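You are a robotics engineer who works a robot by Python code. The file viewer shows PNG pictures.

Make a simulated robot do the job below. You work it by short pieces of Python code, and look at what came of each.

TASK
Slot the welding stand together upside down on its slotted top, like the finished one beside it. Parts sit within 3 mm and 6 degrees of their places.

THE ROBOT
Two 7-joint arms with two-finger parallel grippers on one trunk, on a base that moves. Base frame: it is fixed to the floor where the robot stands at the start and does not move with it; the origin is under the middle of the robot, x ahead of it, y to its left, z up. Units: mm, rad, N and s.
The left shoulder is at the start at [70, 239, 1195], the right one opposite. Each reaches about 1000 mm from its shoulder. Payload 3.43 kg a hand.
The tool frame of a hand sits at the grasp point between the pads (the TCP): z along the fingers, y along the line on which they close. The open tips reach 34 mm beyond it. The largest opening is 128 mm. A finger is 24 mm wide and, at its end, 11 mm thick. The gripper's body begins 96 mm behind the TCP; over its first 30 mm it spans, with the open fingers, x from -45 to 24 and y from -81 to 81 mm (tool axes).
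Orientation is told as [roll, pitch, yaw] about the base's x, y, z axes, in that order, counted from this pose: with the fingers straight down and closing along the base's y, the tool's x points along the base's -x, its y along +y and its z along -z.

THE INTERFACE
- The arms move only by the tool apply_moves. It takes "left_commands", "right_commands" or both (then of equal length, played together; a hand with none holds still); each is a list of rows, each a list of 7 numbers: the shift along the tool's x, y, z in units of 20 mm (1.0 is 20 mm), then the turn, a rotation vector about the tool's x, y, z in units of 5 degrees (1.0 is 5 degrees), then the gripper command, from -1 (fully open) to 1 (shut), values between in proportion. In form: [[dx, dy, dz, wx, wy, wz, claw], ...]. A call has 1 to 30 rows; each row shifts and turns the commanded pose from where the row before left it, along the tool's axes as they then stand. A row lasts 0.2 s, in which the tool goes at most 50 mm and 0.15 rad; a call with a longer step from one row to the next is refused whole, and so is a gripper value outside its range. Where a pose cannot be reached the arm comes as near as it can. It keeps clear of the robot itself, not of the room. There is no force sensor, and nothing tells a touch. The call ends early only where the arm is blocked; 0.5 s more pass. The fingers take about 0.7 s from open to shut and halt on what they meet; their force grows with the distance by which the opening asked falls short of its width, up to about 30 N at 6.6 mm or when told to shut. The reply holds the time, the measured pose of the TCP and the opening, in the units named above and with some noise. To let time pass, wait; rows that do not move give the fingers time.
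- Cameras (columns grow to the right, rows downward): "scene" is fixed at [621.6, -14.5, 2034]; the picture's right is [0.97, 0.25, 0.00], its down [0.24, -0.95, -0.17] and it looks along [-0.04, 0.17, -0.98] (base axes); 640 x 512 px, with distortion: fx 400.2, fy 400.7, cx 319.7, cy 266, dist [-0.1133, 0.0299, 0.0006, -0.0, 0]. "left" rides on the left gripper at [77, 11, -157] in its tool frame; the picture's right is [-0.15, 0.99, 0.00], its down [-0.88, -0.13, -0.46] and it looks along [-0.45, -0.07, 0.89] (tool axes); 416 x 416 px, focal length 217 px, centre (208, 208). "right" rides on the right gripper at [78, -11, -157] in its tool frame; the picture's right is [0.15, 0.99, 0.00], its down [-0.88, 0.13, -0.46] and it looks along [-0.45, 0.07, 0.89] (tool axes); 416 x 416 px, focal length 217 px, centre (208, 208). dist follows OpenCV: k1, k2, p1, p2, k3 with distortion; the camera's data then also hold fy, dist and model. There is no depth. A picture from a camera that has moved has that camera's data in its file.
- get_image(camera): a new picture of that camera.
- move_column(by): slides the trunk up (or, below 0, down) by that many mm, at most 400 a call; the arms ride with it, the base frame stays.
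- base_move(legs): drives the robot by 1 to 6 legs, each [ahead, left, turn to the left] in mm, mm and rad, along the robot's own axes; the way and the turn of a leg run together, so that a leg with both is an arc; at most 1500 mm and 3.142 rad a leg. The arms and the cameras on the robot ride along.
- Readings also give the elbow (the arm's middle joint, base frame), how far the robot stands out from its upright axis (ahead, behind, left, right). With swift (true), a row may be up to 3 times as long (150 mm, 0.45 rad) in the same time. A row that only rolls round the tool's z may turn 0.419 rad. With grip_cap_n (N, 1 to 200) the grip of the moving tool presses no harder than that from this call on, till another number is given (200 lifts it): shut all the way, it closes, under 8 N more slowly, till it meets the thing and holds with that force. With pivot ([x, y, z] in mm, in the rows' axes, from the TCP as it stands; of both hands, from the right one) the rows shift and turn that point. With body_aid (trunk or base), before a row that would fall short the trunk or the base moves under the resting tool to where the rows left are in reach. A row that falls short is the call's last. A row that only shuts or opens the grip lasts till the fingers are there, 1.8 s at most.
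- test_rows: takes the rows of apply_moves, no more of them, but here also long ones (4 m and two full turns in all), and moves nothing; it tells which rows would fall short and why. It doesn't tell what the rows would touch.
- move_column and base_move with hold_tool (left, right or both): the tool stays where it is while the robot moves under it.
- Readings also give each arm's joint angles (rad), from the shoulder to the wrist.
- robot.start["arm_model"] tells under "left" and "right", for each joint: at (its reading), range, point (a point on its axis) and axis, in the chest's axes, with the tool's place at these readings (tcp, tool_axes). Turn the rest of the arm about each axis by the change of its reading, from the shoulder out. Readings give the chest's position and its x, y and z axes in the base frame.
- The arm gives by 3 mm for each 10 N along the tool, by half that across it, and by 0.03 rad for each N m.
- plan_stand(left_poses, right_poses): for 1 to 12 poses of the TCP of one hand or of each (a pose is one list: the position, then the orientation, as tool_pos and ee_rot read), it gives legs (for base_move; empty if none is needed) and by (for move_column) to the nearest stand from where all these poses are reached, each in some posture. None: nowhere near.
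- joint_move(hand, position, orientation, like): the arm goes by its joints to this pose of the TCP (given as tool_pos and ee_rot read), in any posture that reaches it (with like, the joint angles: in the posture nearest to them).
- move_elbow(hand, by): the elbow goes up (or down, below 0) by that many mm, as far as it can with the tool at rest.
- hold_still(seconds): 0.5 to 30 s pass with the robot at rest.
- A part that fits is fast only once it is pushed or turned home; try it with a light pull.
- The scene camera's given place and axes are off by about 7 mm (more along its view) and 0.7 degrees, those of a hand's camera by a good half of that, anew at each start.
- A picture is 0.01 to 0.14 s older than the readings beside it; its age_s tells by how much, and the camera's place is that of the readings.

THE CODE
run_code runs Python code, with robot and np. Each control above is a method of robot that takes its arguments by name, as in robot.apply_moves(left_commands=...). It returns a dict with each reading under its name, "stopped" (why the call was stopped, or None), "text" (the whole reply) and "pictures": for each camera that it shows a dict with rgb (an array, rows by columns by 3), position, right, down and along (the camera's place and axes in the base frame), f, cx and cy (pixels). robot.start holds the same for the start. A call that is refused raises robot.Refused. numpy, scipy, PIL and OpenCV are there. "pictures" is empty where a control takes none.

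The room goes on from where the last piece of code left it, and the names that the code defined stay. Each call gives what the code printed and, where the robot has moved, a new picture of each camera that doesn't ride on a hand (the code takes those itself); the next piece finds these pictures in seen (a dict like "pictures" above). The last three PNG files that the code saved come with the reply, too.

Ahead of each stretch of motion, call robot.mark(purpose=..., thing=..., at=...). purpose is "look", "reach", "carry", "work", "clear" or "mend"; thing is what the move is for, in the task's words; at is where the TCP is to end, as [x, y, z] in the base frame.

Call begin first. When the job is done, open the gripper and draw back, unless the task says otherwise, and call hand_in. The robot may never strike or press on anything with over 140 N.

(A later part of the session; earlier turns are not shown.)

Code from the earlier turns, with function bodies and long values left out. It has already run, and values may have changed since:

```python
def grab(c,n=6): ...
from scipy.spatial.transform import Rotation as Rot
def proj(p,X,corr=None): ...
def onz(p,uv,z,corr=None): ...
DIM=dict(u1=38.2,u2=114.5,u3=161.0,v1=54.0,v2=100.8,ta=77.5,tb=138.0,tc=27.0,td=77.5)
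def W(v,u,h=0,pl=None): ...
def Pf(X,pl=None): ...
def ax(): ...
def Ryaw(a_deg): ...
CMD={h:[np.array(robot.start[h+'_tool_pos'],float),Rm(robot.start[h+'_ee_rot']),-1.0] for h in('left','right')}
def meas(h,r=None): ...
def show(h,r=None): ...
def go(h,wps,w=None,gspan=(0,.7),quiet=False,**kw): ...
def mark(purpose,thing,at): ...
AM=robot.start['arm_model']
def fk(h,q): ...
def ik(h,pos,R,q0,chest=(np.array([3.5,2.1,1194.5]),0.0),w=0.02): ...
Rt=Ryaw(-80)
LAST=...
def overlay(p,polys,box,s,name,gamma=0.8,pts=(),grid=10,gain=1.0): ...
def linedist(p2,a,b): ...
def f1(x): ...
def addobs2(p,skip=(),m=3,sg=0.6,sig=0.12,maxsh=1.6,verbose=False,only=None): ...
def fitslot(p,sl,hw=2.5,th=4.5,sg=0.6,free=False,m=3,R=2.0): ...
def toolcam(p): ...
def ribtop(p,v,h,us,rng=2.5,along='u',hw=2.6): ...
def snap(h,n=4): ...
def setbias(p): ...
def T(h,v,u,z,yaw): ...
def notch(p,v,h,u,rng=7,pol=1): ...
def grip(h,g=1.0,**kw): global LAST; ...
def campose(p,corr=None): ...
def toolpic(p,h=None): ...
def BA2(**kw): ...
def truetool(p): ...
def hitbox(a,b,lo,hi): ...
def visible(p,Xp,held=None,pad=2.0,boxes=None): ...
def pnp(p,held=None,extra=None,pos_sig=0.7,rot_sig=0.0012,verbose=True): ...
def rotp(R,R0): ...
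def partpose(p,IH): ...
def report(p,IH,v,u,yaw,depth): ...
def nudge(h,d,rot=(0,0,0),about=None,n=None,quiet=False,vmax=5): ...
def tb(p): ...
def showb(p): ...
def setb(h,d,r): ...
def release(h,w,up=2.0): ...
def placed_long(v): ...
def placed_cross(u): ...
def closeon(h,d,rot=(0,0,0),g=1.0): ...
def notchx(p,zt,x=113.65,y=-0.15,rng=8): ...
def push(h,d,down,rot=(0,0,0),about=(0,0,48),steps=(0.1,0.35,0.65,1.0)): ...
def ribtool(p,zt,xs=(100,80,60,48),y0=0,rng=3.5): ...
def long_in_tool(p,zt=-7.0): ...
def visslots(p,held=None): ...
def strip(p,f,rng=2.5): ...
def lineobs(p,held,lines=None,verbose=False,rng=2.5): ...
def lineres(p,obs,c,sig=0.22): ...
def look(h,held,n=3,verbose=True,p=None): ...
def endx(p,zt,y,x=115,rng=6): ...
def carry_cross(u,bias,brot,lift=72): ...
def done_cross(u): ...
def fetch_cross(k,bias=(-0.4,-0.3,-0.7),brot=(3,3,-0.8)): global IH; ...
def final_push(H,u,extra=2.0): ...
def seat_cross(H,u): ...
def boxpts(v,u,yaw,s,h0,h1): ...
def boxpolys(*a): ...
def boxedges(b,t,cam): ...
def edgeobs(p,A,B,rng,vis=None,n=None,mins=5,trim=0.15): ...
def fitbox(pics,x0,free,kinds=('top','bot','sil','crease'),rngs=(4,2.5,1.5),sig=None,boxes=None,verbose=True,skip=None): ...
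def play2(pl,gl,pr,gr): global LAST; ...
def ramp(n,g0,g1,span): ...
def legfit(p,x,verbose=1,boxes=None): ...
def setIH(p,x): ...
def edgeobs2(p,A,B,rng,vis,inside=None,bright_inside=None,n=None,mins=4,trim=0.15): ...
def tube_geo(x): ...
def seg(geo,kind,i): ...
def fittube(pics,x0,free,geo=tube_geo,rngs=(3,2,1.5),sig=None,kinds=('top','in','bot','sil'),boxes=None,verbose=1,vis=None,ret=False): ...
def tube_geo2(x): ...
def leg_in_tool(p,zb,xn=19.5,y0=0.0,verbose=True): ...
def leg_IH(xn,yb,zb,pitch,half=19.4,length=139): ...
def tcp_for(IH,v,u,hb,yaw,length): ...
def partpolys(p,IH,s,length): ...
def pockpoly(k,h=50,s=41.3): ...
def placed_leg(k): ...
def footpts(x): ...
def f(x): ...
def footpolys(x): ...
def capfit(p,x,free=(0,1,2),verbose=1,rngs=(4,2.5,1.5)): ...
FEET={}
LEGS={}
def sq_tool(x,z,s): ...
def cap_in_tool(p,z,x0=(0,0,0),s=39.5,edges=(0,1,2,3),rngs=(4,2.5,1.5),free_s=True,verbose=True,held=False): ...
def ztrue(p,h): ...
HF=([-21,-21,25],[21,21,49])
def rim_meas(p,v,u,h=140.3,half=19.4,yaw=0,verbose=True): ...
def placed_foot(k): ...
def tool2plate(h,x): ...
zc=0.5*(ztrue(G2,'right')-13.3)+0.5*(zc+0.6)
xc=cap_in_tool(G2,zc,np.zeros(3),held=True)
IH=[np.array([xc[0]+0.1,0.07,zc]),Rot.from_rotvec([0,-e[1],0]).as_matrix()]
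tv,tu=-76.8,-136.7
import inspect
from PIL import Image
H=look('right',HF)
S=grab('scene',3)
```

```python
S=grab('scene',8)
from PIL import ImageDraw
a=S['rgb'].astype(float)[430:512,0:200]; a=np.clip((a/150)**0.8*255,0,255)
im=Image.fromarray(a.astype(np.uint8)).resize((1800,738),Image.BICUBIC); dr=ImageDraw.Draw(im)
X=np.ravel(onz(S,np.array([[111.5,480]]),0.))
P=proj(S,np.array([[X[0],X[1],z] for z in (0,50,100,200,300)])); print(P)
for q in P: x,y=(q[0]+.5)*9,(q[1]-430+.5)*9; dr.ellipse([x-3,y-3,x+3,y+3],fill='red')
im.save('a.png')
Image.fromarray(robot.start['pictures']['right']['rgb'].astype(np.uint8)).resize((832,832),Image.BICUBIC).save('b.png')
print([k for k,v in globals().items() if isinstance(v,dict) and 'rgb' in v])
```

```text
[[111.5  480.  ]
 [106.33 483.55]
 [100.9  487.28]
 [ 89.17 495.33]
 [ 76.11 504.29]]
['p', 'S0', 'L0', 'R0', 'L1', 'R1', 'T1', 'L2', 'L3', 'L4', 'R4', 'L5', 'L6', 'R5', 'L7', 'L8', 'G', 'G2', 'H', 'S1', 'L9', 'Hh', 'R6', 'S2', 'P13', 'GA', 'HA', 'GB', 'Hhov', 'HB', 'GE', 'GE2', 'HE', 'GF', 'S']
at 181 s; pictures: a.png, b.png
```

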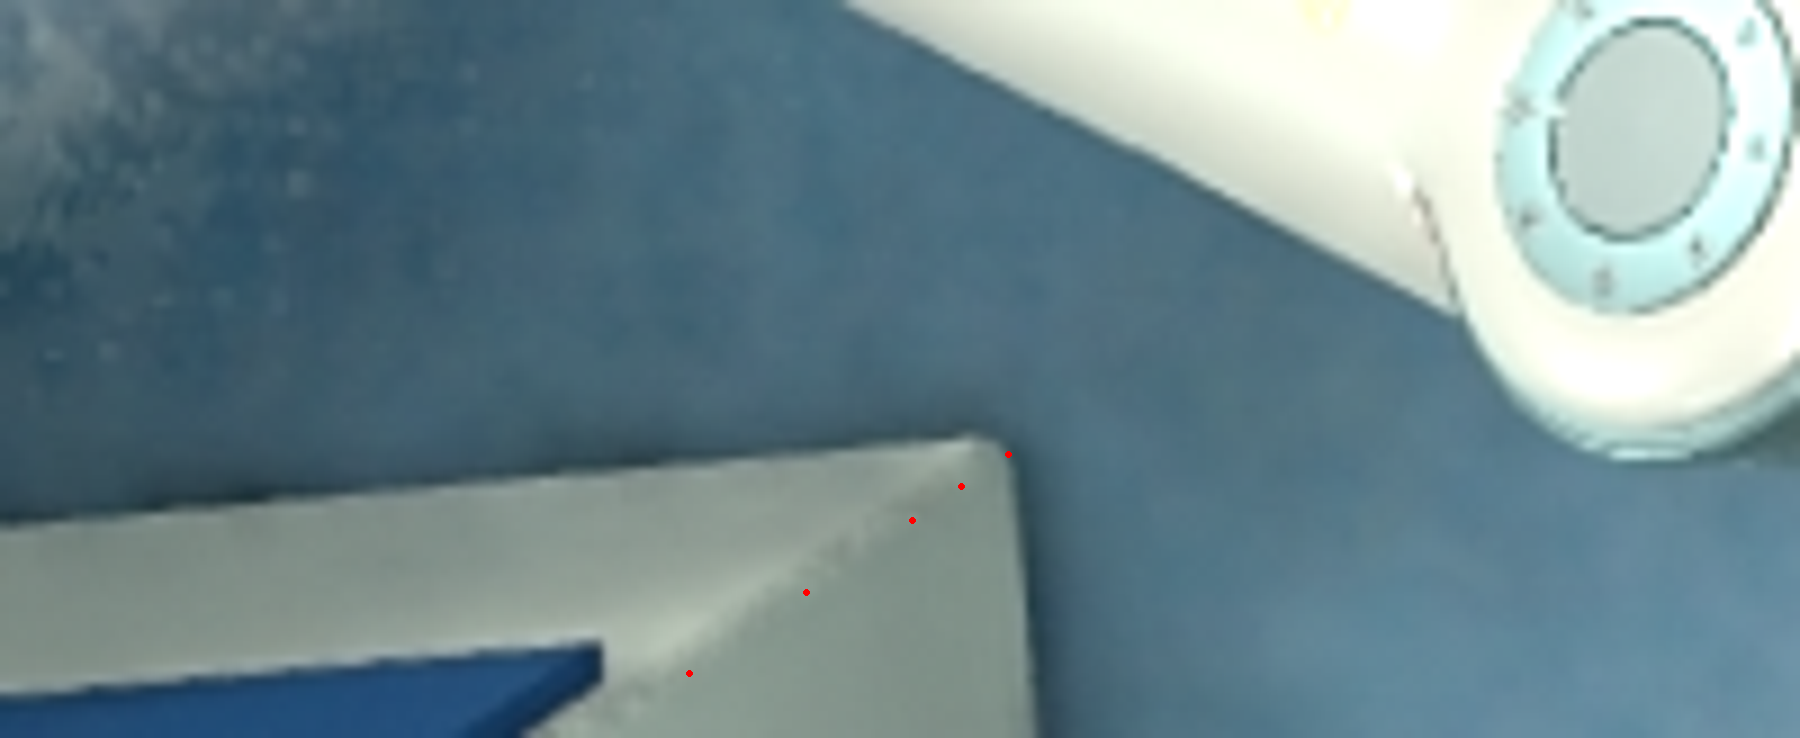

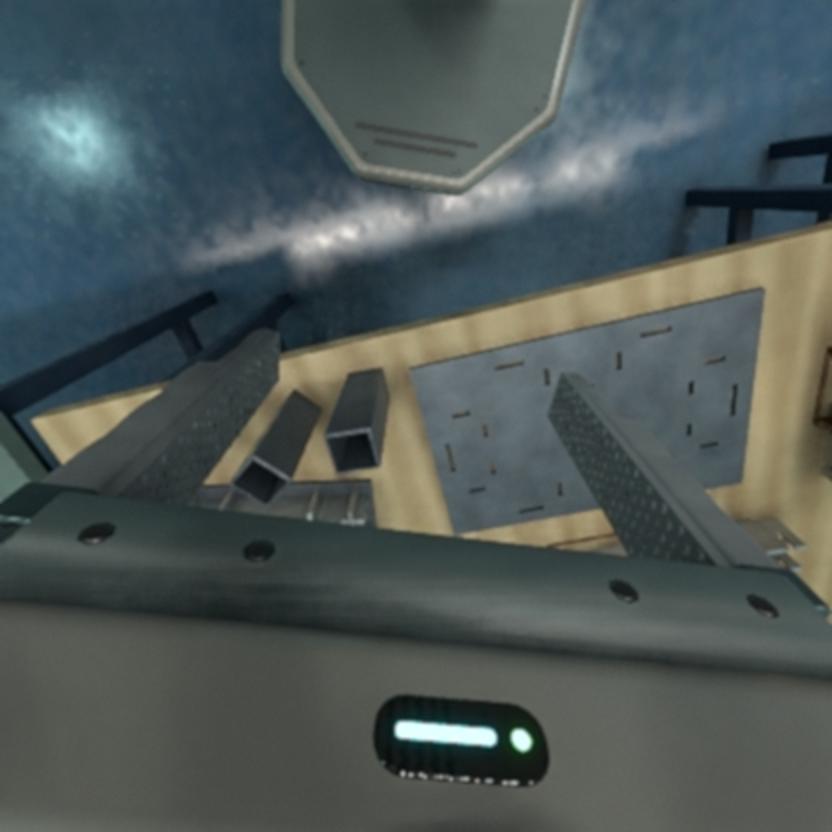

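```python
print(LEGS,FEET)
def chk(bx,by,seq,q=None,hd=0.0):
    q=np.array(LAST['left_joint angles']) if q is None else q; rg=np.array(AM['left']['range'])
    for nm,(v,u,h,y) in seq:
        q,e,el=ik('left',W(v,u,h),Ryaw(y),q,chest=(np.array([3.5+bx,2.1+by,1194.5]),hd))
        print(f"{nm:8s} err {e:5.1f} q {np.round(q,2)} margin {np.min(np.minimum(q-rg[:,0],rg[:,1]-q)):.2f} elbow {np.round(Pf(el))}")
seq=[('C up',(359.6,-46,215,18.3)),('C',(359.6,-46,109,18.3)),('C up',(359.6,-46,200,18.3)),('mid',(150,100,200,5)),('P3 up',(-77,136.6,175,0)),('P3',(-77,136.6,118,0)),('P3 up',(-77,136.6,205,0)),('mid',(150,0,205,0)),
('D up',(411.7,-226.7,205,-5.7)),('D',(411.7,-226.7,109,-5.7)),('mid',(250,0,200,0)),('P4',(77,136.6,118,0)),('mid',(200,0,205,-10)),('G',(283.2,-181.9,40,-25)),('mid',(200,0,205,-10)),('P4 f',(77,136.6,190,0)),('mid',(250,-100,205,0)),('H up',(410.2,-406.6,210,2.8)),('H',(410.2,-406.6,40,2.8)),('H up',(410.2,-406.6,210,2.8)),('mid',(150,-100,210,0)),('P3 f',(-77,136.6,190,0))]
print(np.array(AM['left']['range']).T)
chk(234,-271,seq)
```

```text
{'C': array([359.64, -46.06,  18.3 ,  39.5 ,  -7.  , 133.  ]), 'D': array([ 411.66, -226.71,   -5.68,   39.5 ,   -7.  ,  133.  ])} {'E': array([ -93.3 , -430.97,   -3.7 ,   39.39,   13.29,    6.45,   34.67]), 'F': array([ -85.04, -533.49,   26.89,   39.39,   13.29,    6.45,   34.67]), 'G': array([ 283.19, -181.92,  -25.14,   39.39,   13.29,    6.45,   34.67]), 'H': array([ 410.23, -406.59,    2.82,   39.39,   13.29,    6.45,   34.67])}
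[[-1.15 -0.4  -2.57  0.03 -2.86 -2.01 -3.  ]
 [ 2.97  2.57  2.57  2.51  2.86  2.01  3.  ]]
C up     err   0.0 q [ 1.52  1.1  -1.17  1.22  1.42 -1.9   0.8 ] margin 0.10 elbow [ 61.  73. 345.]
C        err   0.0 q [ 1.34  1.13 -1.2   1.27  1.43 -1.7   0.82] margin 0.31 elbow [ 50.  85. 307.]
C up     err   0.0 q [ 1.5   1.1  -1.17  1.23  1.43 -1.87  0.81] margin 0.13 elbow [ 59.  76. 340.]
mid      err   0.0 q [ 1.5   1.72 -1.26  1.82  1.65 -1.81  0.58] margin 0.20 elbow [-153.  226.  355.]
P3 up    err   0.0 q [ 1.61  2.29 -1.36  2.28  1.71 -1.78  0.39] margin 0.23 elbow [-393.  232.  337.]
P3       err   0.0 q [ 1.64  2.31 -1.55  2.3   1.59 -1.66  0.38] margin 0.21 elbow [-401.  229.  323.]
P3 up    err   0.0 q [ 1.59  2.27 -1.26  2.26  1.78 -1.84  0.4 ] margin 0.17 elbow [-387.  233.  346.]
mid      err   0.0 q [ 1.56  1.6  -1.28  1.98  1.69 -1.83  0.78] margin 0.18 elbow [-102.  206.  352.]
D up     err   0.0 q [ 1.64  0.75 -1.4   1.01  1.5  -1.78  0.53] margin 0.22 elbow [127. -58. 372.]
D        err   0.0 q [ 1.5   0.78 -1.42  1.05  1.48 -1.64  0.55] margin 0.37 elbow [125. -49. 325.]
mid      err   0.0 q [ 1.59  1.41 -1.34  1.65  1.6  -1.82  0.63] margin 0.19 elbow [-33. 166. 352.]
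P4       err   0.0 q [ 1.57  1.94 -1.54  1.98  1.59 -1.6   0.42] margin 0.40 elbow [-243.  244.  343.]
mid      err   0.0 q [ 1.7   1.5  -1.44  1.82  1.65 -1.82  0.54] margin 0.18 elbow [-67. 188. 355.]
G        err   0.0 q [ 1.42  1.09 -1.54  1.65  1.5  -1.48  0.51] margin 0.53 elbow [ 62.  71. 310.]
mid      err   0.0 q [ 1.63  1.5  -1.36  1.82  1.64 -1.83  0.54] margin 0.18 elbow [-67. 188. 353.]
P4 f     err   0.0 q [ 1.65  1.91 -1.38  1.95  1.65 -1.82  0.43] margin 0.18 elbow [-232.  243.  339.]
mid      err   0.0 q [ 1.65  1.27 -1.41  1.74  1.64 -1.8   0.86] margin 0.20 elbow [ 13. 128. 361.]
H up     err   0.0 q [ 1.68  0.4  -1.48  0.76  1.55 -1.74  0.79] margin 0.27 elbow [ 143. -206.  391.]
H        err   0.0 q [ 1.46  0.42 -1.51  0.8   1.49 -1.51  0.81] margin 0.50 elbow [ 144. -199.  299.]
H up     err   0.0 q [ 1.68  0.4  -1.48  0.76  1.55 -1.74  0.79] margin 0.27 elbow [ 143. -206.  391.]
mid      err   0.0 q [ 1.72  1.42 -1.43  2.07  1.73 -1.81  1.06] margin 0.20 elbow [-37. 169. 362.]
P3 f     err   0.0 q [ 1.81  2.25 -1.36  2.27  1.72 -1.97  0.42] margin 0.04 elbow [-371.  234.  291.]
at 181 s; pictures: none, as the robot has not moved
```

```python
def zoom(p,x0,y0,x1,y1,k,lines=(),gain=150,gam=.8):
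    a=p['rgb'].astype(float)[y0:y1,x0:x1]; a=np.clip((a/gain)**gam*255,0,255)
    im=Image.fromarray(a.astype(np.uint8)).resize(((x1-x0)*k,(y1-y0)*k),Image.BICUBIC); dr=ImageDraw.Draw(im)
    for X,col in lines:
        P=proj(p,X)
        for q in P: x,y=(q[0]-x0+.5)*k,(q[1]-y0+.5)*k; dr.ellipse([x-1.5,y-1.5,x+1.5,y+1.5],fill=col)
    return im
us=np.linspace(-1200,1300,120)
ln=[(np.array([W(v,u,-854) for u in us]),c) for v,c in((460,'red'),(500,'yellow'),(540,'lime'))]
ln+= [(np.array([W(460,u,-7) for u in np.linspace(-630,530,120)]),'cyan')]
a=zoom(S,400,400,520,512,8,ln); b=zoom(S,340,0,440,112,8,ln)
im=Image.new('RGB',(a.width+b.width,a.height)); im.paste(a,(0,0)); im.paste(b,(a.width,0)); im.save('a.png')
Lw=snap('left',3); zoom(Lw,0,0,416,416,3,ln,gain=220,gam=.9).save('b.png')
```

```text
at 181 s; pictures: a.png, b.png
```

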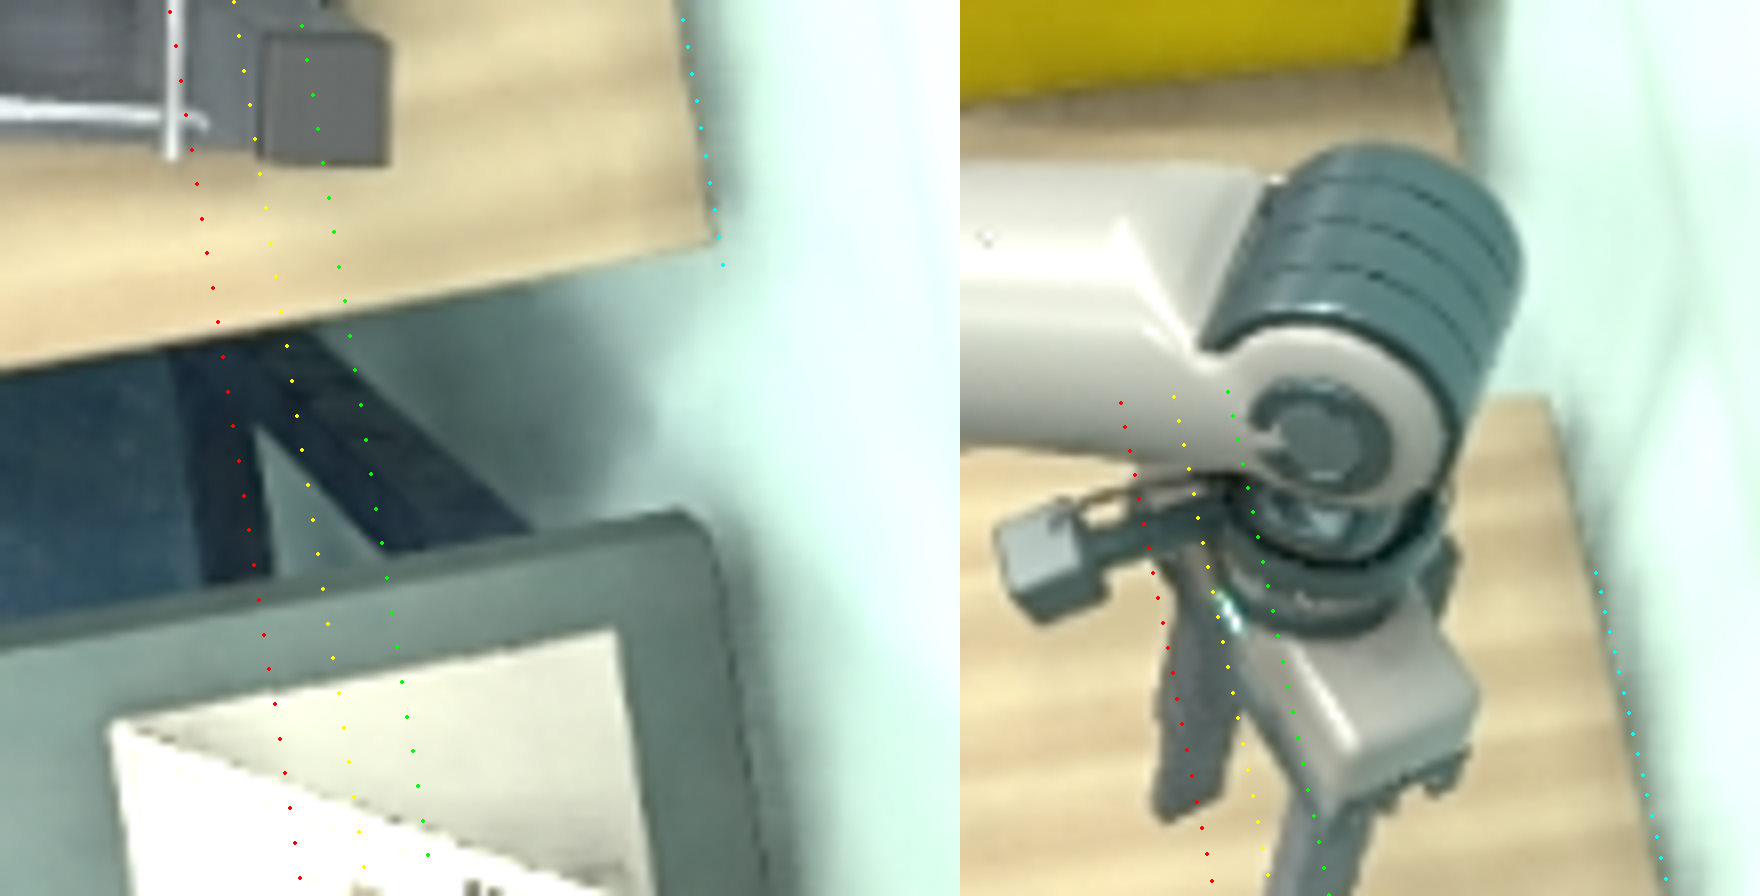

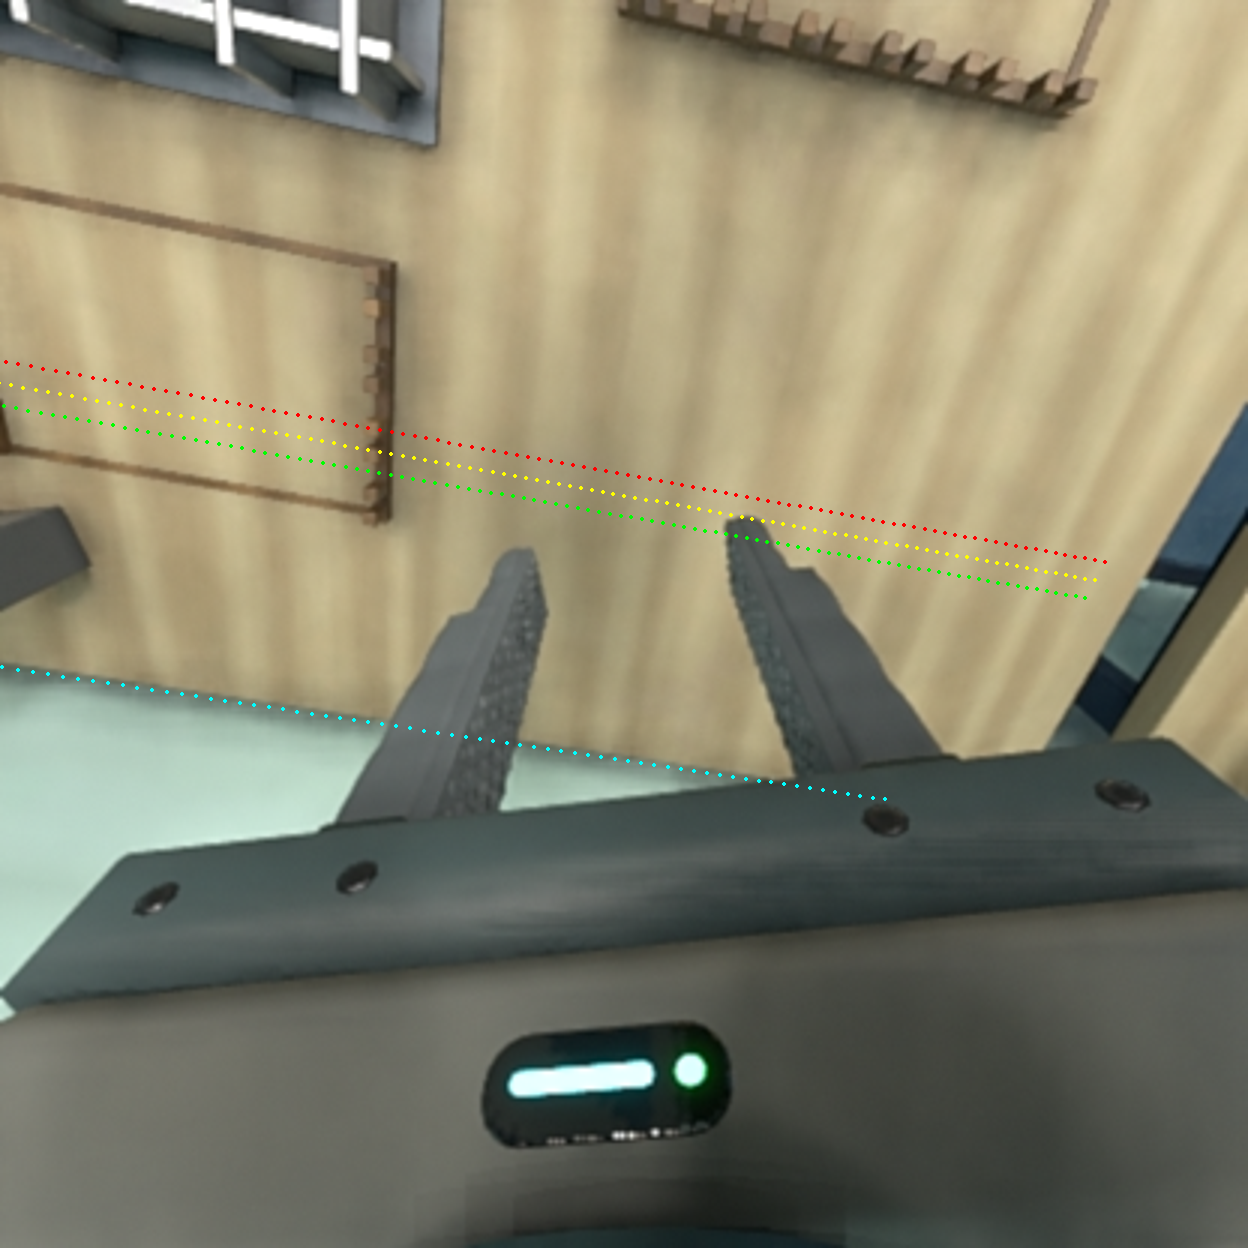

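```python
q=np.array(LAST['left_joint angles']); a,b,pts=fk('left',q)
ch=np.array(LAST['chest position']); CA=np.array(LAST['chest axes']).T
ptsB=[ch+CA@x for x in pts]; tp,tR=meas('left')
for x in ptsB: print(Pf(x), tR.T@(x-tp))
def circ(c,R,r,n=40): t=np.linspace(0,2*np.pi,n); return c+r*(np.outer(np.cos(t),R[:,0])+np.outer(np.sin(t),R[:,1]))
def seg(a,b,n=15): return np.linspace(a,b,n)
tl=lambda x:tp+np.asarray(x,float)@tR.T
ln=[]
for z,c in((-96,'red'),(-126,'orange')):
    C=[[-45,-81,z],[-45,81,z],[24,81,z],[24,-81,z]]
    for i in range(4): ln.append((tl(seg(np.array(C[i]),np.array(C[(i+1)%4]))),c))
ln.append((tl(seg(np.array([0,0,34]),np.array([0,0,-330]),37)),'blue'))
ln.append((tl([[77,11,-157]]),'magenta'))
zoom(S,330,5,430,130,12,ln,gain=200,gam=.8).save('a.png')
```

```text
[-424.9    85.2   341.47] [ 698.05   14.85 -126.03]
[-396.26  155.82  341.44] [ 647.99   72.31 -126.29]
[-301.15  242.17  339.  ] [ 529.97  123.03 -124.11]
[-58.41 421.23 345.22] [ 242.18  213.34 -130.78]
[ 47.27 400.58 377.85] [ 148.96  159.26 -163.14]
[236.33 297.92 456.04] [   3.59    0.3  -240.53]
[236.52 297.72 401.04] [   3.47    0.32 -185.53]
at 181 s; pictures: a.png
```

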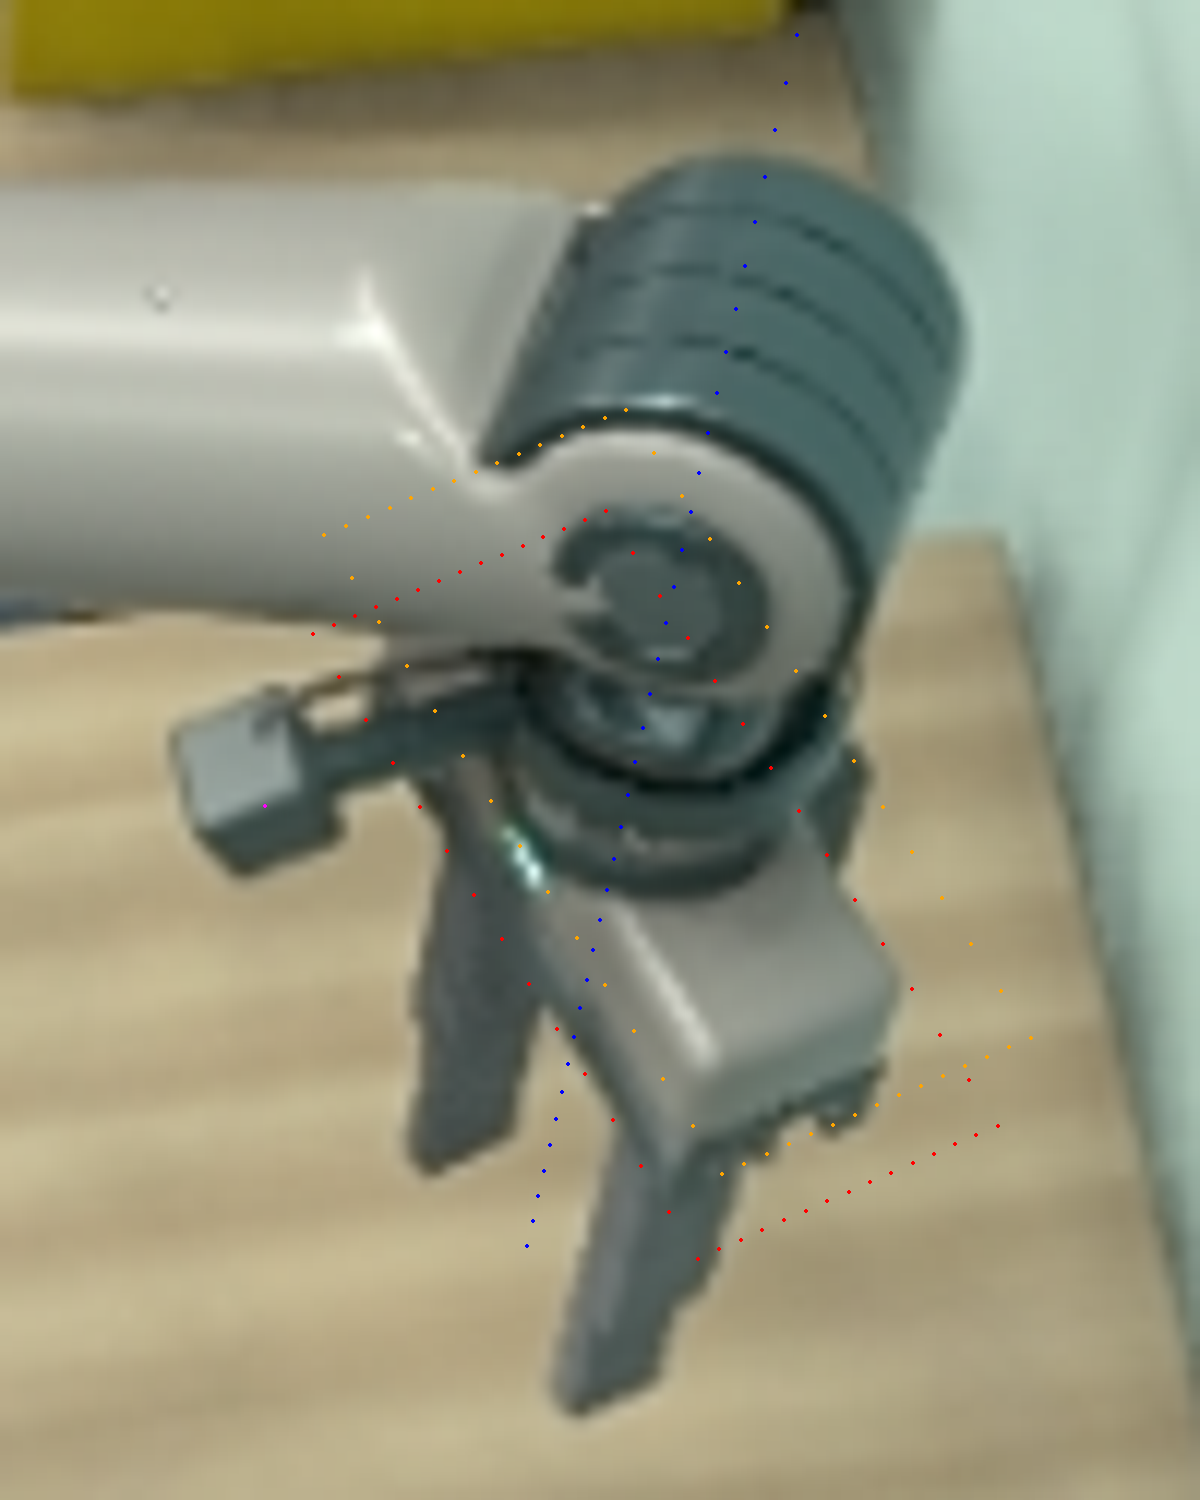

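```python
R0p=robot.start['pictures']['right']
for nm,px in (('table leg',(145,149)),('bench leg',(106,149))):
    X=np.ravel(onz(R0p,np.array([px],float),0.)); print(nm,Pf(X), np.hypot(*(Pf(X)[:2]-[-475,-370])))
def Rt(y,t): return Ryaw(y)@Rot.from_euler('y',-t,degrees=True).as_matrix()
def chk(bx,by,seq,q=None,hd=0.0):
    q=np.array(LAST['left_joint angles']) if q is None else q; rg=np.array(AM['left']['range'])
    for nm,(v,u,h,y,t) in seq:
        q,e,el=ik('left',W(v,u,h),Rt(y,t),q,chest=(np.array([3.5+bx,2.1+by,1194.5]),hd))
        print(f"{nm:8s} err {e:5.1f} q {np.round(q,2)} margin {np.min(np.minimum(q-rg[:,0],rg[:,1]-q)):.2f} elbow {np.round(Pf(el))}")
seq=[('C up',(359.6,-46,185,18.3,0)),('C',(359.6,-46,109,18.3,0)),('C up',(359.6,-46,190,18.3,0)),('mid',(150,100,190,5,0)),('P3 up',(-77,136.6,175,0,0)),('P3',(-77,136.6,118,0,0)),('P3 up',(-77,136.6,205,0,0)),('mid',(150,0,205,0,4)),
('D up',(411.7,-226.7,185,-5.7,8)),('D',(411.7,-226.7,109,-5.7,8)),('mid',(250,0,200,0,8)),('P4',(77,136.6,118,0,8)),('mid',(200,0,205,-10,0)),('G',(283.2,-181.9,40,-25,0)),('mid',(200,0,205,-10,0)),('P3 f',(-77,136.6,195,0,0)),('mid',(250,-100,205,0,4)),('H up',(406,-406.6,200,2.8,7)),('H',(406,-406.6,41,2.8,7)),('H up',(406,-406.6,210,2.8,7)),('mid',(250,-100,210,0,7)),('P4 f',(77,136.6,195,0,7))]
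chk(198,-275,seq)
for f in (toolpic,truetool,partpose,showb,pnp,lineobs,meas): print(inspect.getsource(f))
```

```text
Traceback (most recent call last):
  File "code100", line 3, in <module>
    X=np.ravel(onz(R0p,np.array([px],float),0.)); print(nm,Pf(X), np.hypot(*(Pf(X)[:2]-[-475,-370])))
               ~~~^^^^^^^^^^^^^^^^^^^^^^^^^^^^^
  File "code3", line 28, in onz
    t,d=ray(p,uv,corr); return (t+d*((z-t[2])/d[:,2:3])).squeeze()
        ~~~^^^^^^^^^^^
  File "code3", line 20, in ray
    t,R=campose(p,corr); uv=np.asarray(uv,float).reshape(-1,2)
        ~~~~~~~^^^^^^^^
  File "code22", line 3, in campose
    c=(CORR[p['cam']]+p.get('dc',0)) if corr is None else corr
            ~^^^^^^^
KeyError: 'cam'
at 181 s; pictures: none, as the robot has not moved
```

```python
R0p=dict(robot.start['pictures']['right']); R0p['cam']='right'
for nm,px in (('table leg',(145,149)),('bench leg',(106,149))):
    X=np.ravel(onz(R0p,np.array([px],float),0.)); print(nm,Pf(X), np.hypot(*(Pf(X)[:2]-[-475,-370])))
def Rt(y,t): return Ryaw(y)@Rot.from_euler('y',-t,degrees=True).as_matrix()
def chk(bx,by,seq,q=None,hd=0.0):
    q=np.array(LAST['left_joint angles']) if q is None else q; rg=np.array(AM['left']['range'])
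    for nm,(v,u,h,y,t) in seq:
        q,e,el=ik('left',W(v,u,h),Rt(y,t),q,chest=(np.array([3.5+bx,2.1+by,1194.5]),hd))
        print(f"{nm:8s} err {e:5.1f} q {np.round(q,2)} margin {np.min(np.minimum(q-rg[:,0],rg[:,1]-q)):.2f} elbow {np.round(Pf(el))}")
seq=[('C up',(359.6,-46,185,18.3,0)),('C',(359.6,-46,109,18.3,0)),('C up',(359.6,-46,190,18.3,0)),('mid',(150,100,190,5,0)),('P3 up',(-77,136.6,175,0,0)),('P3',(-77,136.6,118,0,0)),('P3 up',(-77,136.6,205,0,0)),('mid',(150,0,205,0,4)),
('D up',(411.7,-226.7,185,-5.7,8)),('D',(411.7,-226.7,109,-5.7,8)),('mid',(250,0,200,0,8)),('P4',(77,136.6,118,0,8)),('mid',(200,0,205,-10,0)),('G',(283.2,-181.9,40,-25,0)),('mid',(200,0,205,-10,0)),('P3 f',(-77,136.6,195,0,0)),('mid',(250,-100,205,0,4)),('H up',(406,-406.6,200,2.8,7)),('H',(406,-406.6,41,2.8,7)),('H up',(406,-406.6,210,2.8,7)),('mid',(250,-100,210,0,7)),('P4 f',(77,136.6,195,0,7))]
chk(198,-275,seq)
print(np.array(ax())@Rt(0,8)[:,2])
```

```text
table leg [-102.36 -559.58 -853.99] 418.0976034741209
bench leg [-156.71 -783.22 -853.99] 521.5933191812231
C up     err   0.0 q [ 1.5   1.01 -1.19  1.06  1.38 -1.84  0.72] margin 0.17 elbow [ 47.  53. 338.]
C        err   0.0 q [ 1.38  1.03 -1.2   1.09  1.39 -1.7   0.74] margin 0.30 elbow [ 41.  60. 307.]
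C up     err   0.0 q [ 1.51  1.01 -1.19  1.06  1.38 -1.85  0.72] margin 0.16 elbow [ 48.  53. 341.]
mid      err   0.0 q [ 1.48  1.64 -1.27  1.74  1.62 -1.79  0.57] margin 0.22 elbow [-156.  224.  352.]
P3 up    err   0.0 q [ 1.58  2.2  -1.36  2.25  1.71 -1.75  0.45] margin 0.26 elbow [-389.  250.  347.]
P3       err   0.0 q [ 1.59  2.21 -1.54  2.26  1.59 -1.62  0.44] margin 0.25 elbow [-396.  249.  338.]
P3 up    err   0.0 q [ 1.57  2.18 -1.26  2.23  1.77 -1.82  0.46] margin 0.19 elbow [-383.  251.  353.]
mid      err   0.0 q [ 1.55  1.55 -1.28  1.94  1.62 -1.78  0.78] margin 0.23 elbow [-119.  207.  351.]
D up     err   0.0 q [ 1.6   0.75 -1.39  1.01  1.41 -1.63  0.53] margin 0.37 elbow [ 94. -52. 360.]
D        err   0.0 q [ 1.49  0.76 -1.41  1.04  1.4  -1.52  0.55] margin 0.49 elbow [ 92. -46. 323.]
mid      err   0.0 q [ 1.58  1.39 -1.33  1.65  1.51 -1.7   0.63] margin 0.30 elbow [-62. 172. 351.]
P4       err   0.0 q [ 1.56  1.93 -1.54  1.99  1.52 -1.46  0.45] margin 0.52 elbow [-273.  254.  345.]
mid      err   0.0 q [ 1.71  1.42 -1.46  1.71  1.63 -1.81  0.51] margin 0.20 elbow [-74. 180. 359.]
G        err   0.0 q [ 1.43  1.02 -1.54  1.51  1.51 -1.48  0.44] margin 0.53 elbow [ 44.  55. 309.]
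mid      err   0.0 q [ 1.65  1.42 -1.39  1.71  1.62 -1.82  0.51] margin 0.18 elbow [-74. 180. 356.]
P3 f     err   0.0 q [ 1.72  2.16 -1.35  2.23  1.73 -1.9   0.47] margin 0.10 elbow [-374.  252.  316.]
mid      err   0.0 q [ 1.66  1.22 -1.42  1.67  1.57 -1.75  0.83] margin 0.26 elbow [ -8. 123. 363.]
H up     err   0.0 q [ 1.67  0.38 -1.49  0.72  1.46 -1.63  0.77] margin 0.38 elbow [ 108. -209.  386.]
H        err   0.0 q [ 1.46  0.39 -1.52  0.75  1.41 -1.42  0.8 ] margin 0.59 elbow [ 109. -204.  300.]
H up     err   0.0 q [ 1.68  0.37 -1.49  0.71  1.46 -1.64  0.77] margin 0.36 elbow [ 107. -211.  391.]
mid      err   0.0 q [ 1.69  1.24 -1.46  1.72  1.55 -1.71  0.85] margin 0.29 elbow [-15. 130. 367.]
P4 f     err   0.0 q [ 1.73  1.88 -1.43  1.96  1.58 -1.75  0.45] margin 0.25 elbow [-254.  251.  330.]
[ 0.14 -0.   -0.99]
at 181 s; pictures: none, as the robot has not moved
```

```python
mark('clear','foot',W(-140,-200,255))
release('right',58,up=3.0); placed_foot(1)
c=Pf(CMD['right'][0])
go('right',[(W(c[0],c[1],222),None),T('right',-140,-200,255,0)],blend=30)
H=look('right',None); showb(H)
zoom(H,0,0,416,416,3,gain=220,gam=.9).save('a.png')
```

```text
right t=184.2 vuh=[-140.01 -201.65  255.41] rp=[ 3. -1.] yaw=-0.04 w=58.0 | meas-cmd [-0.71 -3.35  1.31] rot(mrad) [ 3.   -0.   -1.11] stop=None
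pnp slots [] rms 0.63 dc [-0.37  0.    0.14 -1.06 -0.05  0.44]
lines [('u', -100.1, 3, -100.03), ('u', -53.88, 1, -53.71), ('u', 53.82, 2, 53.54), ('v', -113.75, 1, -113.73), ('v', -37.75, 1, -37.74), ('v', -160.15, 5, -160.4), ('v', 160.02, 4, 159.91), ('v', 37.95, 4, 38.38)]
true [-139.87 -200.94  256.32] bias [-0.57 -2.64  2.22] [ 2.03 -0.45  0.27]
at 184 s; pictures: scene, a.png
```

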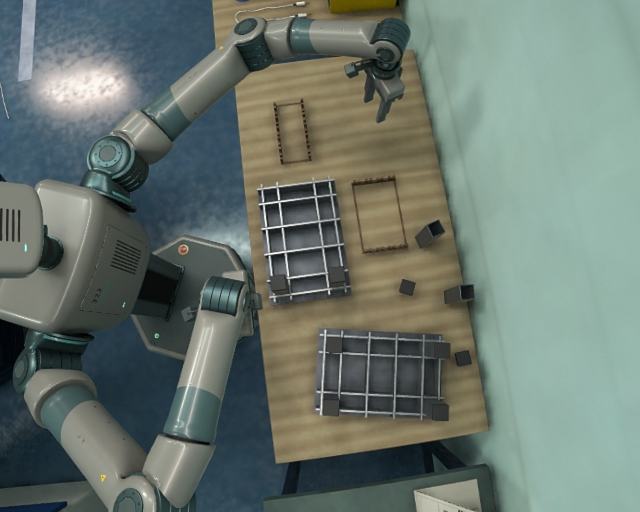

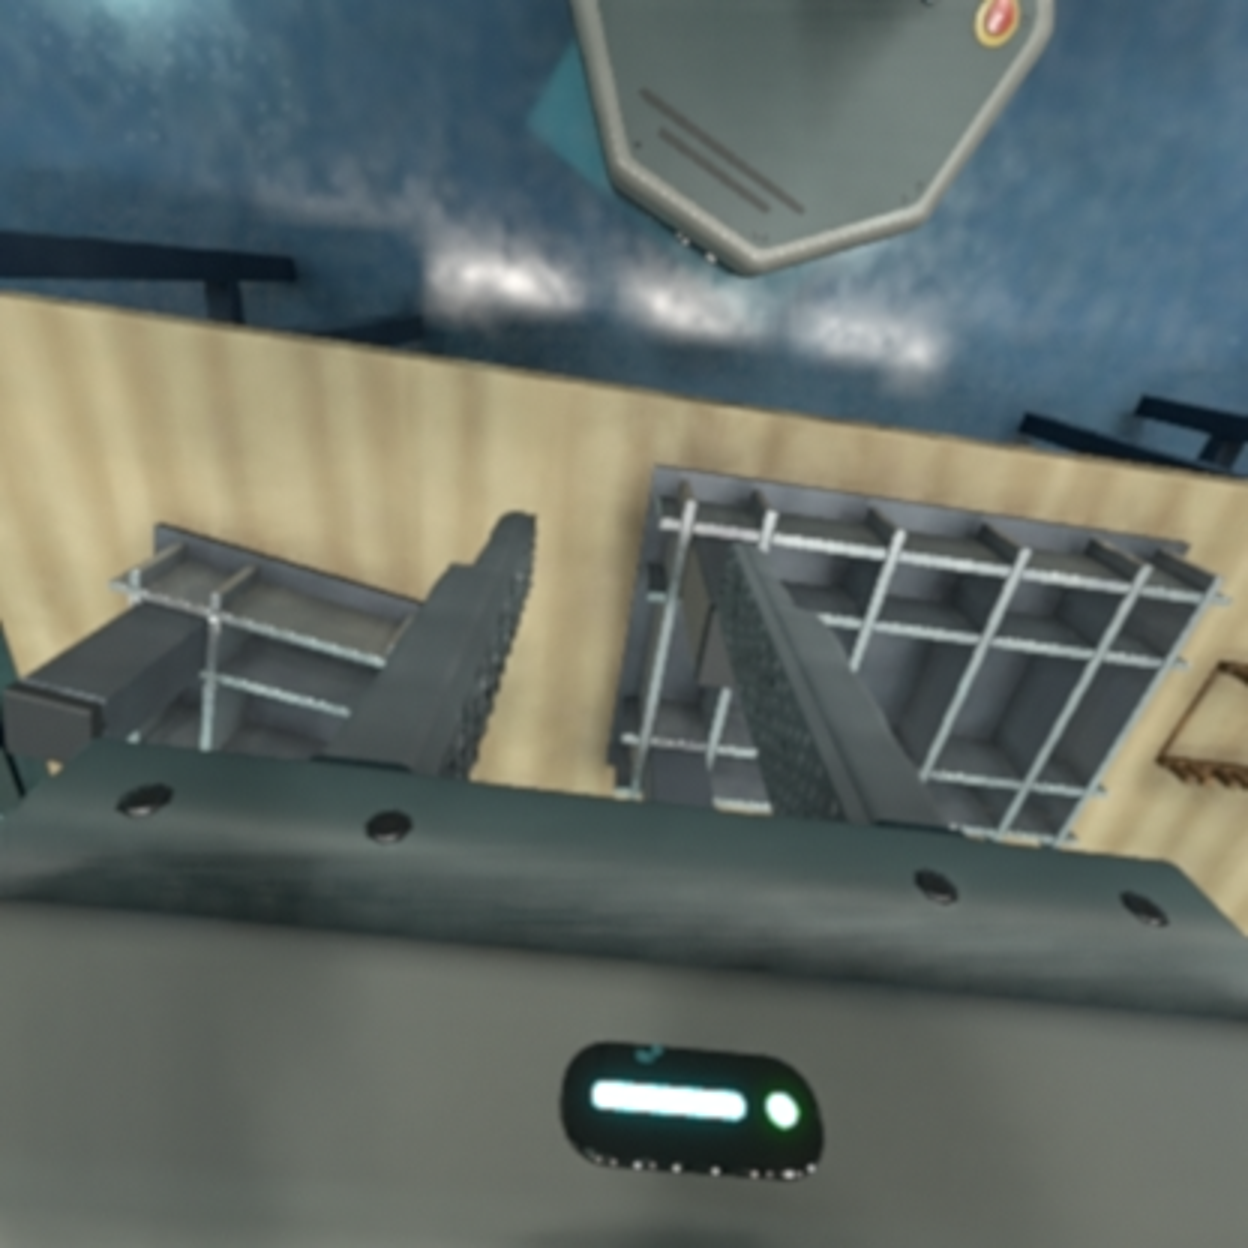

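```python
print(Pf(np.array(LAST['right_elbow'])))
old={h:meas(h) for h in('left','right')}; xy0=np.array(LAST['robot x, y, heading'])
mark('reach','leg',CMD['left'][0]+[198,-275,0])
r=robot.base_move(legs=[[198,-275,0]]); LAST=r; print(r['text'])
for h in('left','right'): print(h,Pf(meas(h)[0]),meas(h)[0]-old[h][0],Rot.from_matrix(meas(h)[1]@old[h][1].T).as_rotvec()*1000)
```

```text
[-276.41 -508.49  554.01]
time_s: 187.1
left_tool_pos: [804.5, 341.1, 1069.9]
left_ee_rot: [-0.003, 0.003, 0.721]
left_width: 58.1
left_joint angles: [1.531, 1.121, -1.159, 1.26, 1.435, -1.916, 0.827]
left_elbow: [481.9, 339.8, 1199.3]
right_tool_pos: [644.5, -264.2, 1108.8]
right_ee_rot: [-0.001, 0.0, 0.39]
right_width: 58.0
right_joint angles: [2.115, 0.284, -1.74, 2.026, -1.101, 1.347, -1.88]
right_elbow: [636.2, -598.2, 1407.9]
trunk travel left (down, up): [-674.0, 266.0]
robot x, y, heading: [205.4, -274.2, 0.009]
stands out: [669.0, 299.0, 693.0, 393.0]
chest position: [206.6, -271.6, 1193.6]
chest axes: [[1.0, 0.008, -0.0036], [-0.008, 1.0, -0.0023], [0.0036, 0.0023, 1.0]]
left [320.85 -25.49 215.91] [ 196.  -269.1    0.2] [0.19 2.82 5.  ]
right [ -54.57 -526.54  254.81] [ 201.1 -269.1   -0.6] [-4.08 -0.58  6.  ]
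at 187 s; pictures: scene
```

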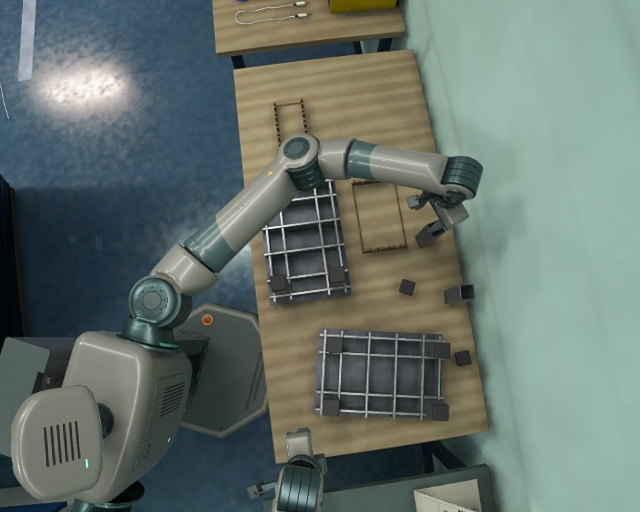

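```python
Q=Rot.from_euler('z',0.0057).as_matrix(); tb_=np.array([200.3,-272.0,0])
for h in('left','right'):
    CMD[h][0]=Q@CMD[h][0]+tb_; CMD[h][1]=Q@CMD[h][1]; show(h)
GC=look('left',None); showb(GC)
zoom(GC,0,0,416,416,3,gain=220,gam=.9).save('a.png')
```

```text
left t=187.1 vuh=[320.85 -25.49 215.91] rp=[-3.  3.] yaw=19.27 w=58.1 | meas-cmd [-0.84  2.27  0.91] rot(mrad) [-3.82  1.84 -0.92] stop=None
right t=187.1 vuh=[ -54.57 -526.54  254.81] rp=[-1.  0.] yaw=0.31 w=58.0 | meas-cmd [ 0.22 -3.32  0.71] rot(mrad) [-1.01  0.99 -0.82] stop=None
pnp slots [] rms nan dc [0. 0. 0. 0. 0. 0.]
lines []
true [320.31 -26.32 215.  ] bias [-1.38  1.45 -0.  ] [-5.4   1.82 -0.06]
at 187 s; pictures: a.png
```

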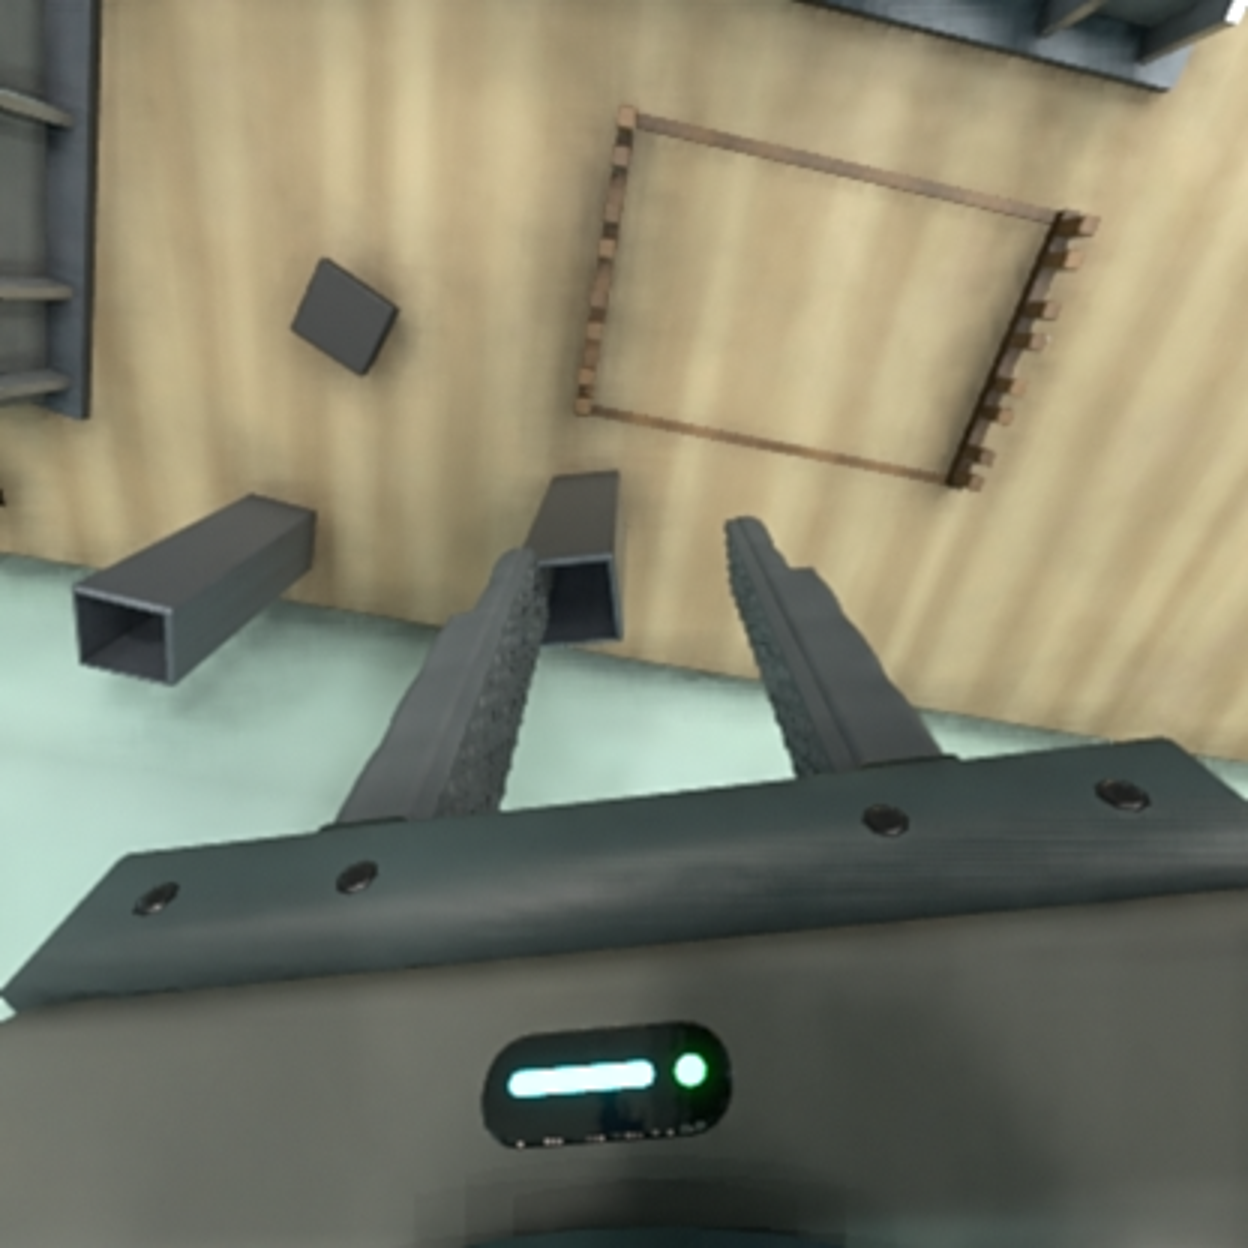

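```python
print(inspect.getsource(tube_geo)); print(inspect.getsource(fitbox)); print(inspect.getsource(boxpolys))
xC=fittube([GC],[359.6,-46.1,18.3,38.8,-7,133.3,2.3],[0,1,2],verbose=2)
xD=fittube([GC],[411.7,-226.7,-5.7,38.8,-7,133.3,2.3],[0,1,2],verbose=2)
def tubepolys(x):
    g=tube_geo(np.array(x,float)); return [g[0],g[1]]+[np.array([a,b]) for a,b in zip(g[0],g[1])]
plate=np.array([W(v,u,0) for v,u in((-DIM[0],-DIM[1]),(DIM[0],-DIM[1]),(DIM[0],DIM[1]),(-DIM[0],DIM[1]))]) if False else None
_=overlay(GC,tubepolys(xC)+tubepolys(xD),np.array([10,70,230,240]),7,'a.png',grid=1000)
print(DIM)
```

```text
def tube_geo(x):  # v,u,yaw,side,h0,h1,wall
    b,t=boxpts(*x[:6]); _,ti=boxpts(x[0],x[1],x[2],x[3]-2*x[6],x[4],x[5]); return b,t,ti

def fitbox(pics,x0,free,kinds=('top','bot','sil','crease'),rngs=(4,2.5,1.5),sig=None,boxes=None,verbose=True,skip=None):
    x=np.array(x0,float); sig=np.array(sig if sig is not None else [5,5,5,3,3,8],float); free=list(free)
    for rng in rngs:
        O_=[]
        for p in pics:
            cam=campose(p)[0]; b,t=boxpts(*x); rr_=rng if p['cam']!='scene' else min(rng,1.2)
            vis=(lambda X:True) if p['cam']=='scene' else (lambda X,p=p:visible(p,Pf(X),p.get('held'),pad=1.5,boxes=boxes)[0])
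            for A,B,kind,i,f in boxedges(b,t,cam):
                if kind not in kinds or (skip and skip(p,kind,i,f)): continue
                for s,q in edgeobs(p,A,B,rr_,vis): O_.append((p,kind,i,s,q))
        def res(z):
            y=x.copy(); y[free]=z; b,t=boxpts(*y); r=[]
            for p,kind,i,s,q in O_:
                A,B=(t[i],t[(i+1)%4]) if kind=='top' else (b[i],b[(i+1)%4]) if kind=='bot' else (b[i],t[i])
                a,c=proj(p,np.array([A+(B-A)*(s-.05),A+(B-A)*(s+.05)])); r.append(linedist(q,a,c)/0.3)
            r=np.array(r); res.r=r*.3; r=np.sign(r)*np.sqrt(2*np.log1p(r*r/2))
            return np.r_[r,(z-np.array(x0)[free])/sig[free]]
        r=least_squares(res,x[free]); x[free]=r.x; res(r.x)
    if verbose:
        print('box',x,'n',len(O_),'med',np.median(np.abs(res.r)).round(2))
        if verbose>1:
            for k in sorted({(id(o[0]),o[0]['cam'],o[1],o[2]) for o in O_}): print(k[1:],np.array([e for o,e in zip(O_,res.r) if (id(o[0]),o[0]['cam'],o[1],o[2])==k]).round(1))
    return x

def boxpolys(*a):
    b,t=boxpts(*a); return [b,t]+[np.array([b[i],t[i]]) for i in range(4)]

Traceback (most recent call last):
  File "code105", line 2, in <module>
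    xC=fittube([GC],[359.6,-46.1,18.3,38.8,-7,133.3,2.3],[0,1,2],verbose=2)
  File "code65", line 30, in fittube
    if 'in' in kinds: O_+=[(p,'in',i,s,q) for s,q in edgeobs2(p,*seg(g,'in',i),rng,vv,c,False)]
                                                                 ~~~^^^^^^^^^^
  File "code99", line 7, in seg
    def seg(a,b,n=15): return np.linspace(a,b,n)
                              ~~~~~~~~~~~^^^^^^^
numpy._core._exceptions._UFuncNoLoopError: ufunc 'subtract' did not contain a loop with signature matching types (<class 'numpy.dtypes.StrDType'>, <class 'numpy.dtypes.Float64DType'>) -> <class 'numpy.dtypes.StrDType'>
at 187 s; pictures: none, as the robot has not moved
```

```python
def seg(g,kind,i):
    k={'top':1,'in':2,'bot':0}.get(kind)
    return (g[0][i],g[1][i]) if k is None else (g[k][i],g[k][(i+1)%4])
import types,dis
def gnames(co):
    s={i.argval for i in dis.get_instructions(co) if i.opname=='LOAD_GLOBAL'}
    for c in co.co_consts:
        if isinstance(c,types.CodeType): s|=gnames(c)
    return s
mine={'tl','circ','zoom','S','Q','q','a','b','ln','ch','tp','tR','pts','plate','chk','seq','old','us','im','dr','P','X','Rt','CA','Lw','x','c','r','f','d','rr','h','z','C','i','px','nm','zs','tb_','xy0'}
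for k,v in list(globals().items()):
    if isinstance(v,types.FunctionType) and v.__code__.co_filename.startswith('code'):
        u_=gnames(v.__code__)&mine
        if u_: print(k,v.__code__.co_filename,u_)
xC=fittube([GC],[359.6,-46.1,18.3,38.8,-7,133.3,2.3],[0,1,2],verbose=2)
xD=fittube([GC],[411.7,-226.7,-5.7,38.8,-7,133.3,2.3],[0,1,2],verbose=2)
_=overlay(GC,boxpolys(*xC[:6])+boxpolys(*xD[:6]),np.array([10,70,230,240]),7,'a.png',grid=1000)
```

```text
chk code101 {'Rt'}
tl code99 {'tp', 'tR'}
tube [358.95 -44.38  16.45  38.8   -7.   133.3    2.3 ] n 35 med 0.16
(0, 'bot', 2) 2 -0.67 0.51
(0, 'bot', 3) 4 -0.1 0.08
(0, 'in', 1) 4 0.15 0.1
(0, 'in', 2) 5 -0.02 0.1
(0, 'in', 3) 4 0.03 0.06
(0, 'sil', 0) 5 -0.09 0.07
(0, 'sil', 2) 7 0.11 0.33
(0, 'top', 3) 4 0.59 0.08
tube [ 410.91 -225.04   -6.28   38.8    -7.    133.3     2.3 ] n 54 med 0.27
(0, 'bot', 2) 3 -0.17 0.04
(0, 'bot', 3) 4 -0.16 0.08
(0, 'in', 0) 4 0.67 0.19
(0, 'in', 1) 5 0.21 0.1
(0, 'in', 2) 4 0.2 0.23
(0, 'in', 3) 6 0.17 0.05
(0, 'sil', 0) 10 -0.21 0.04
(0, 'sil', 2) 8 0.28 0.05
(0, 'top', 2) 4 0.79 0.19
(0, 'top', 3) 6 1.16 0.14
at 187 s; pictures: a.png
```

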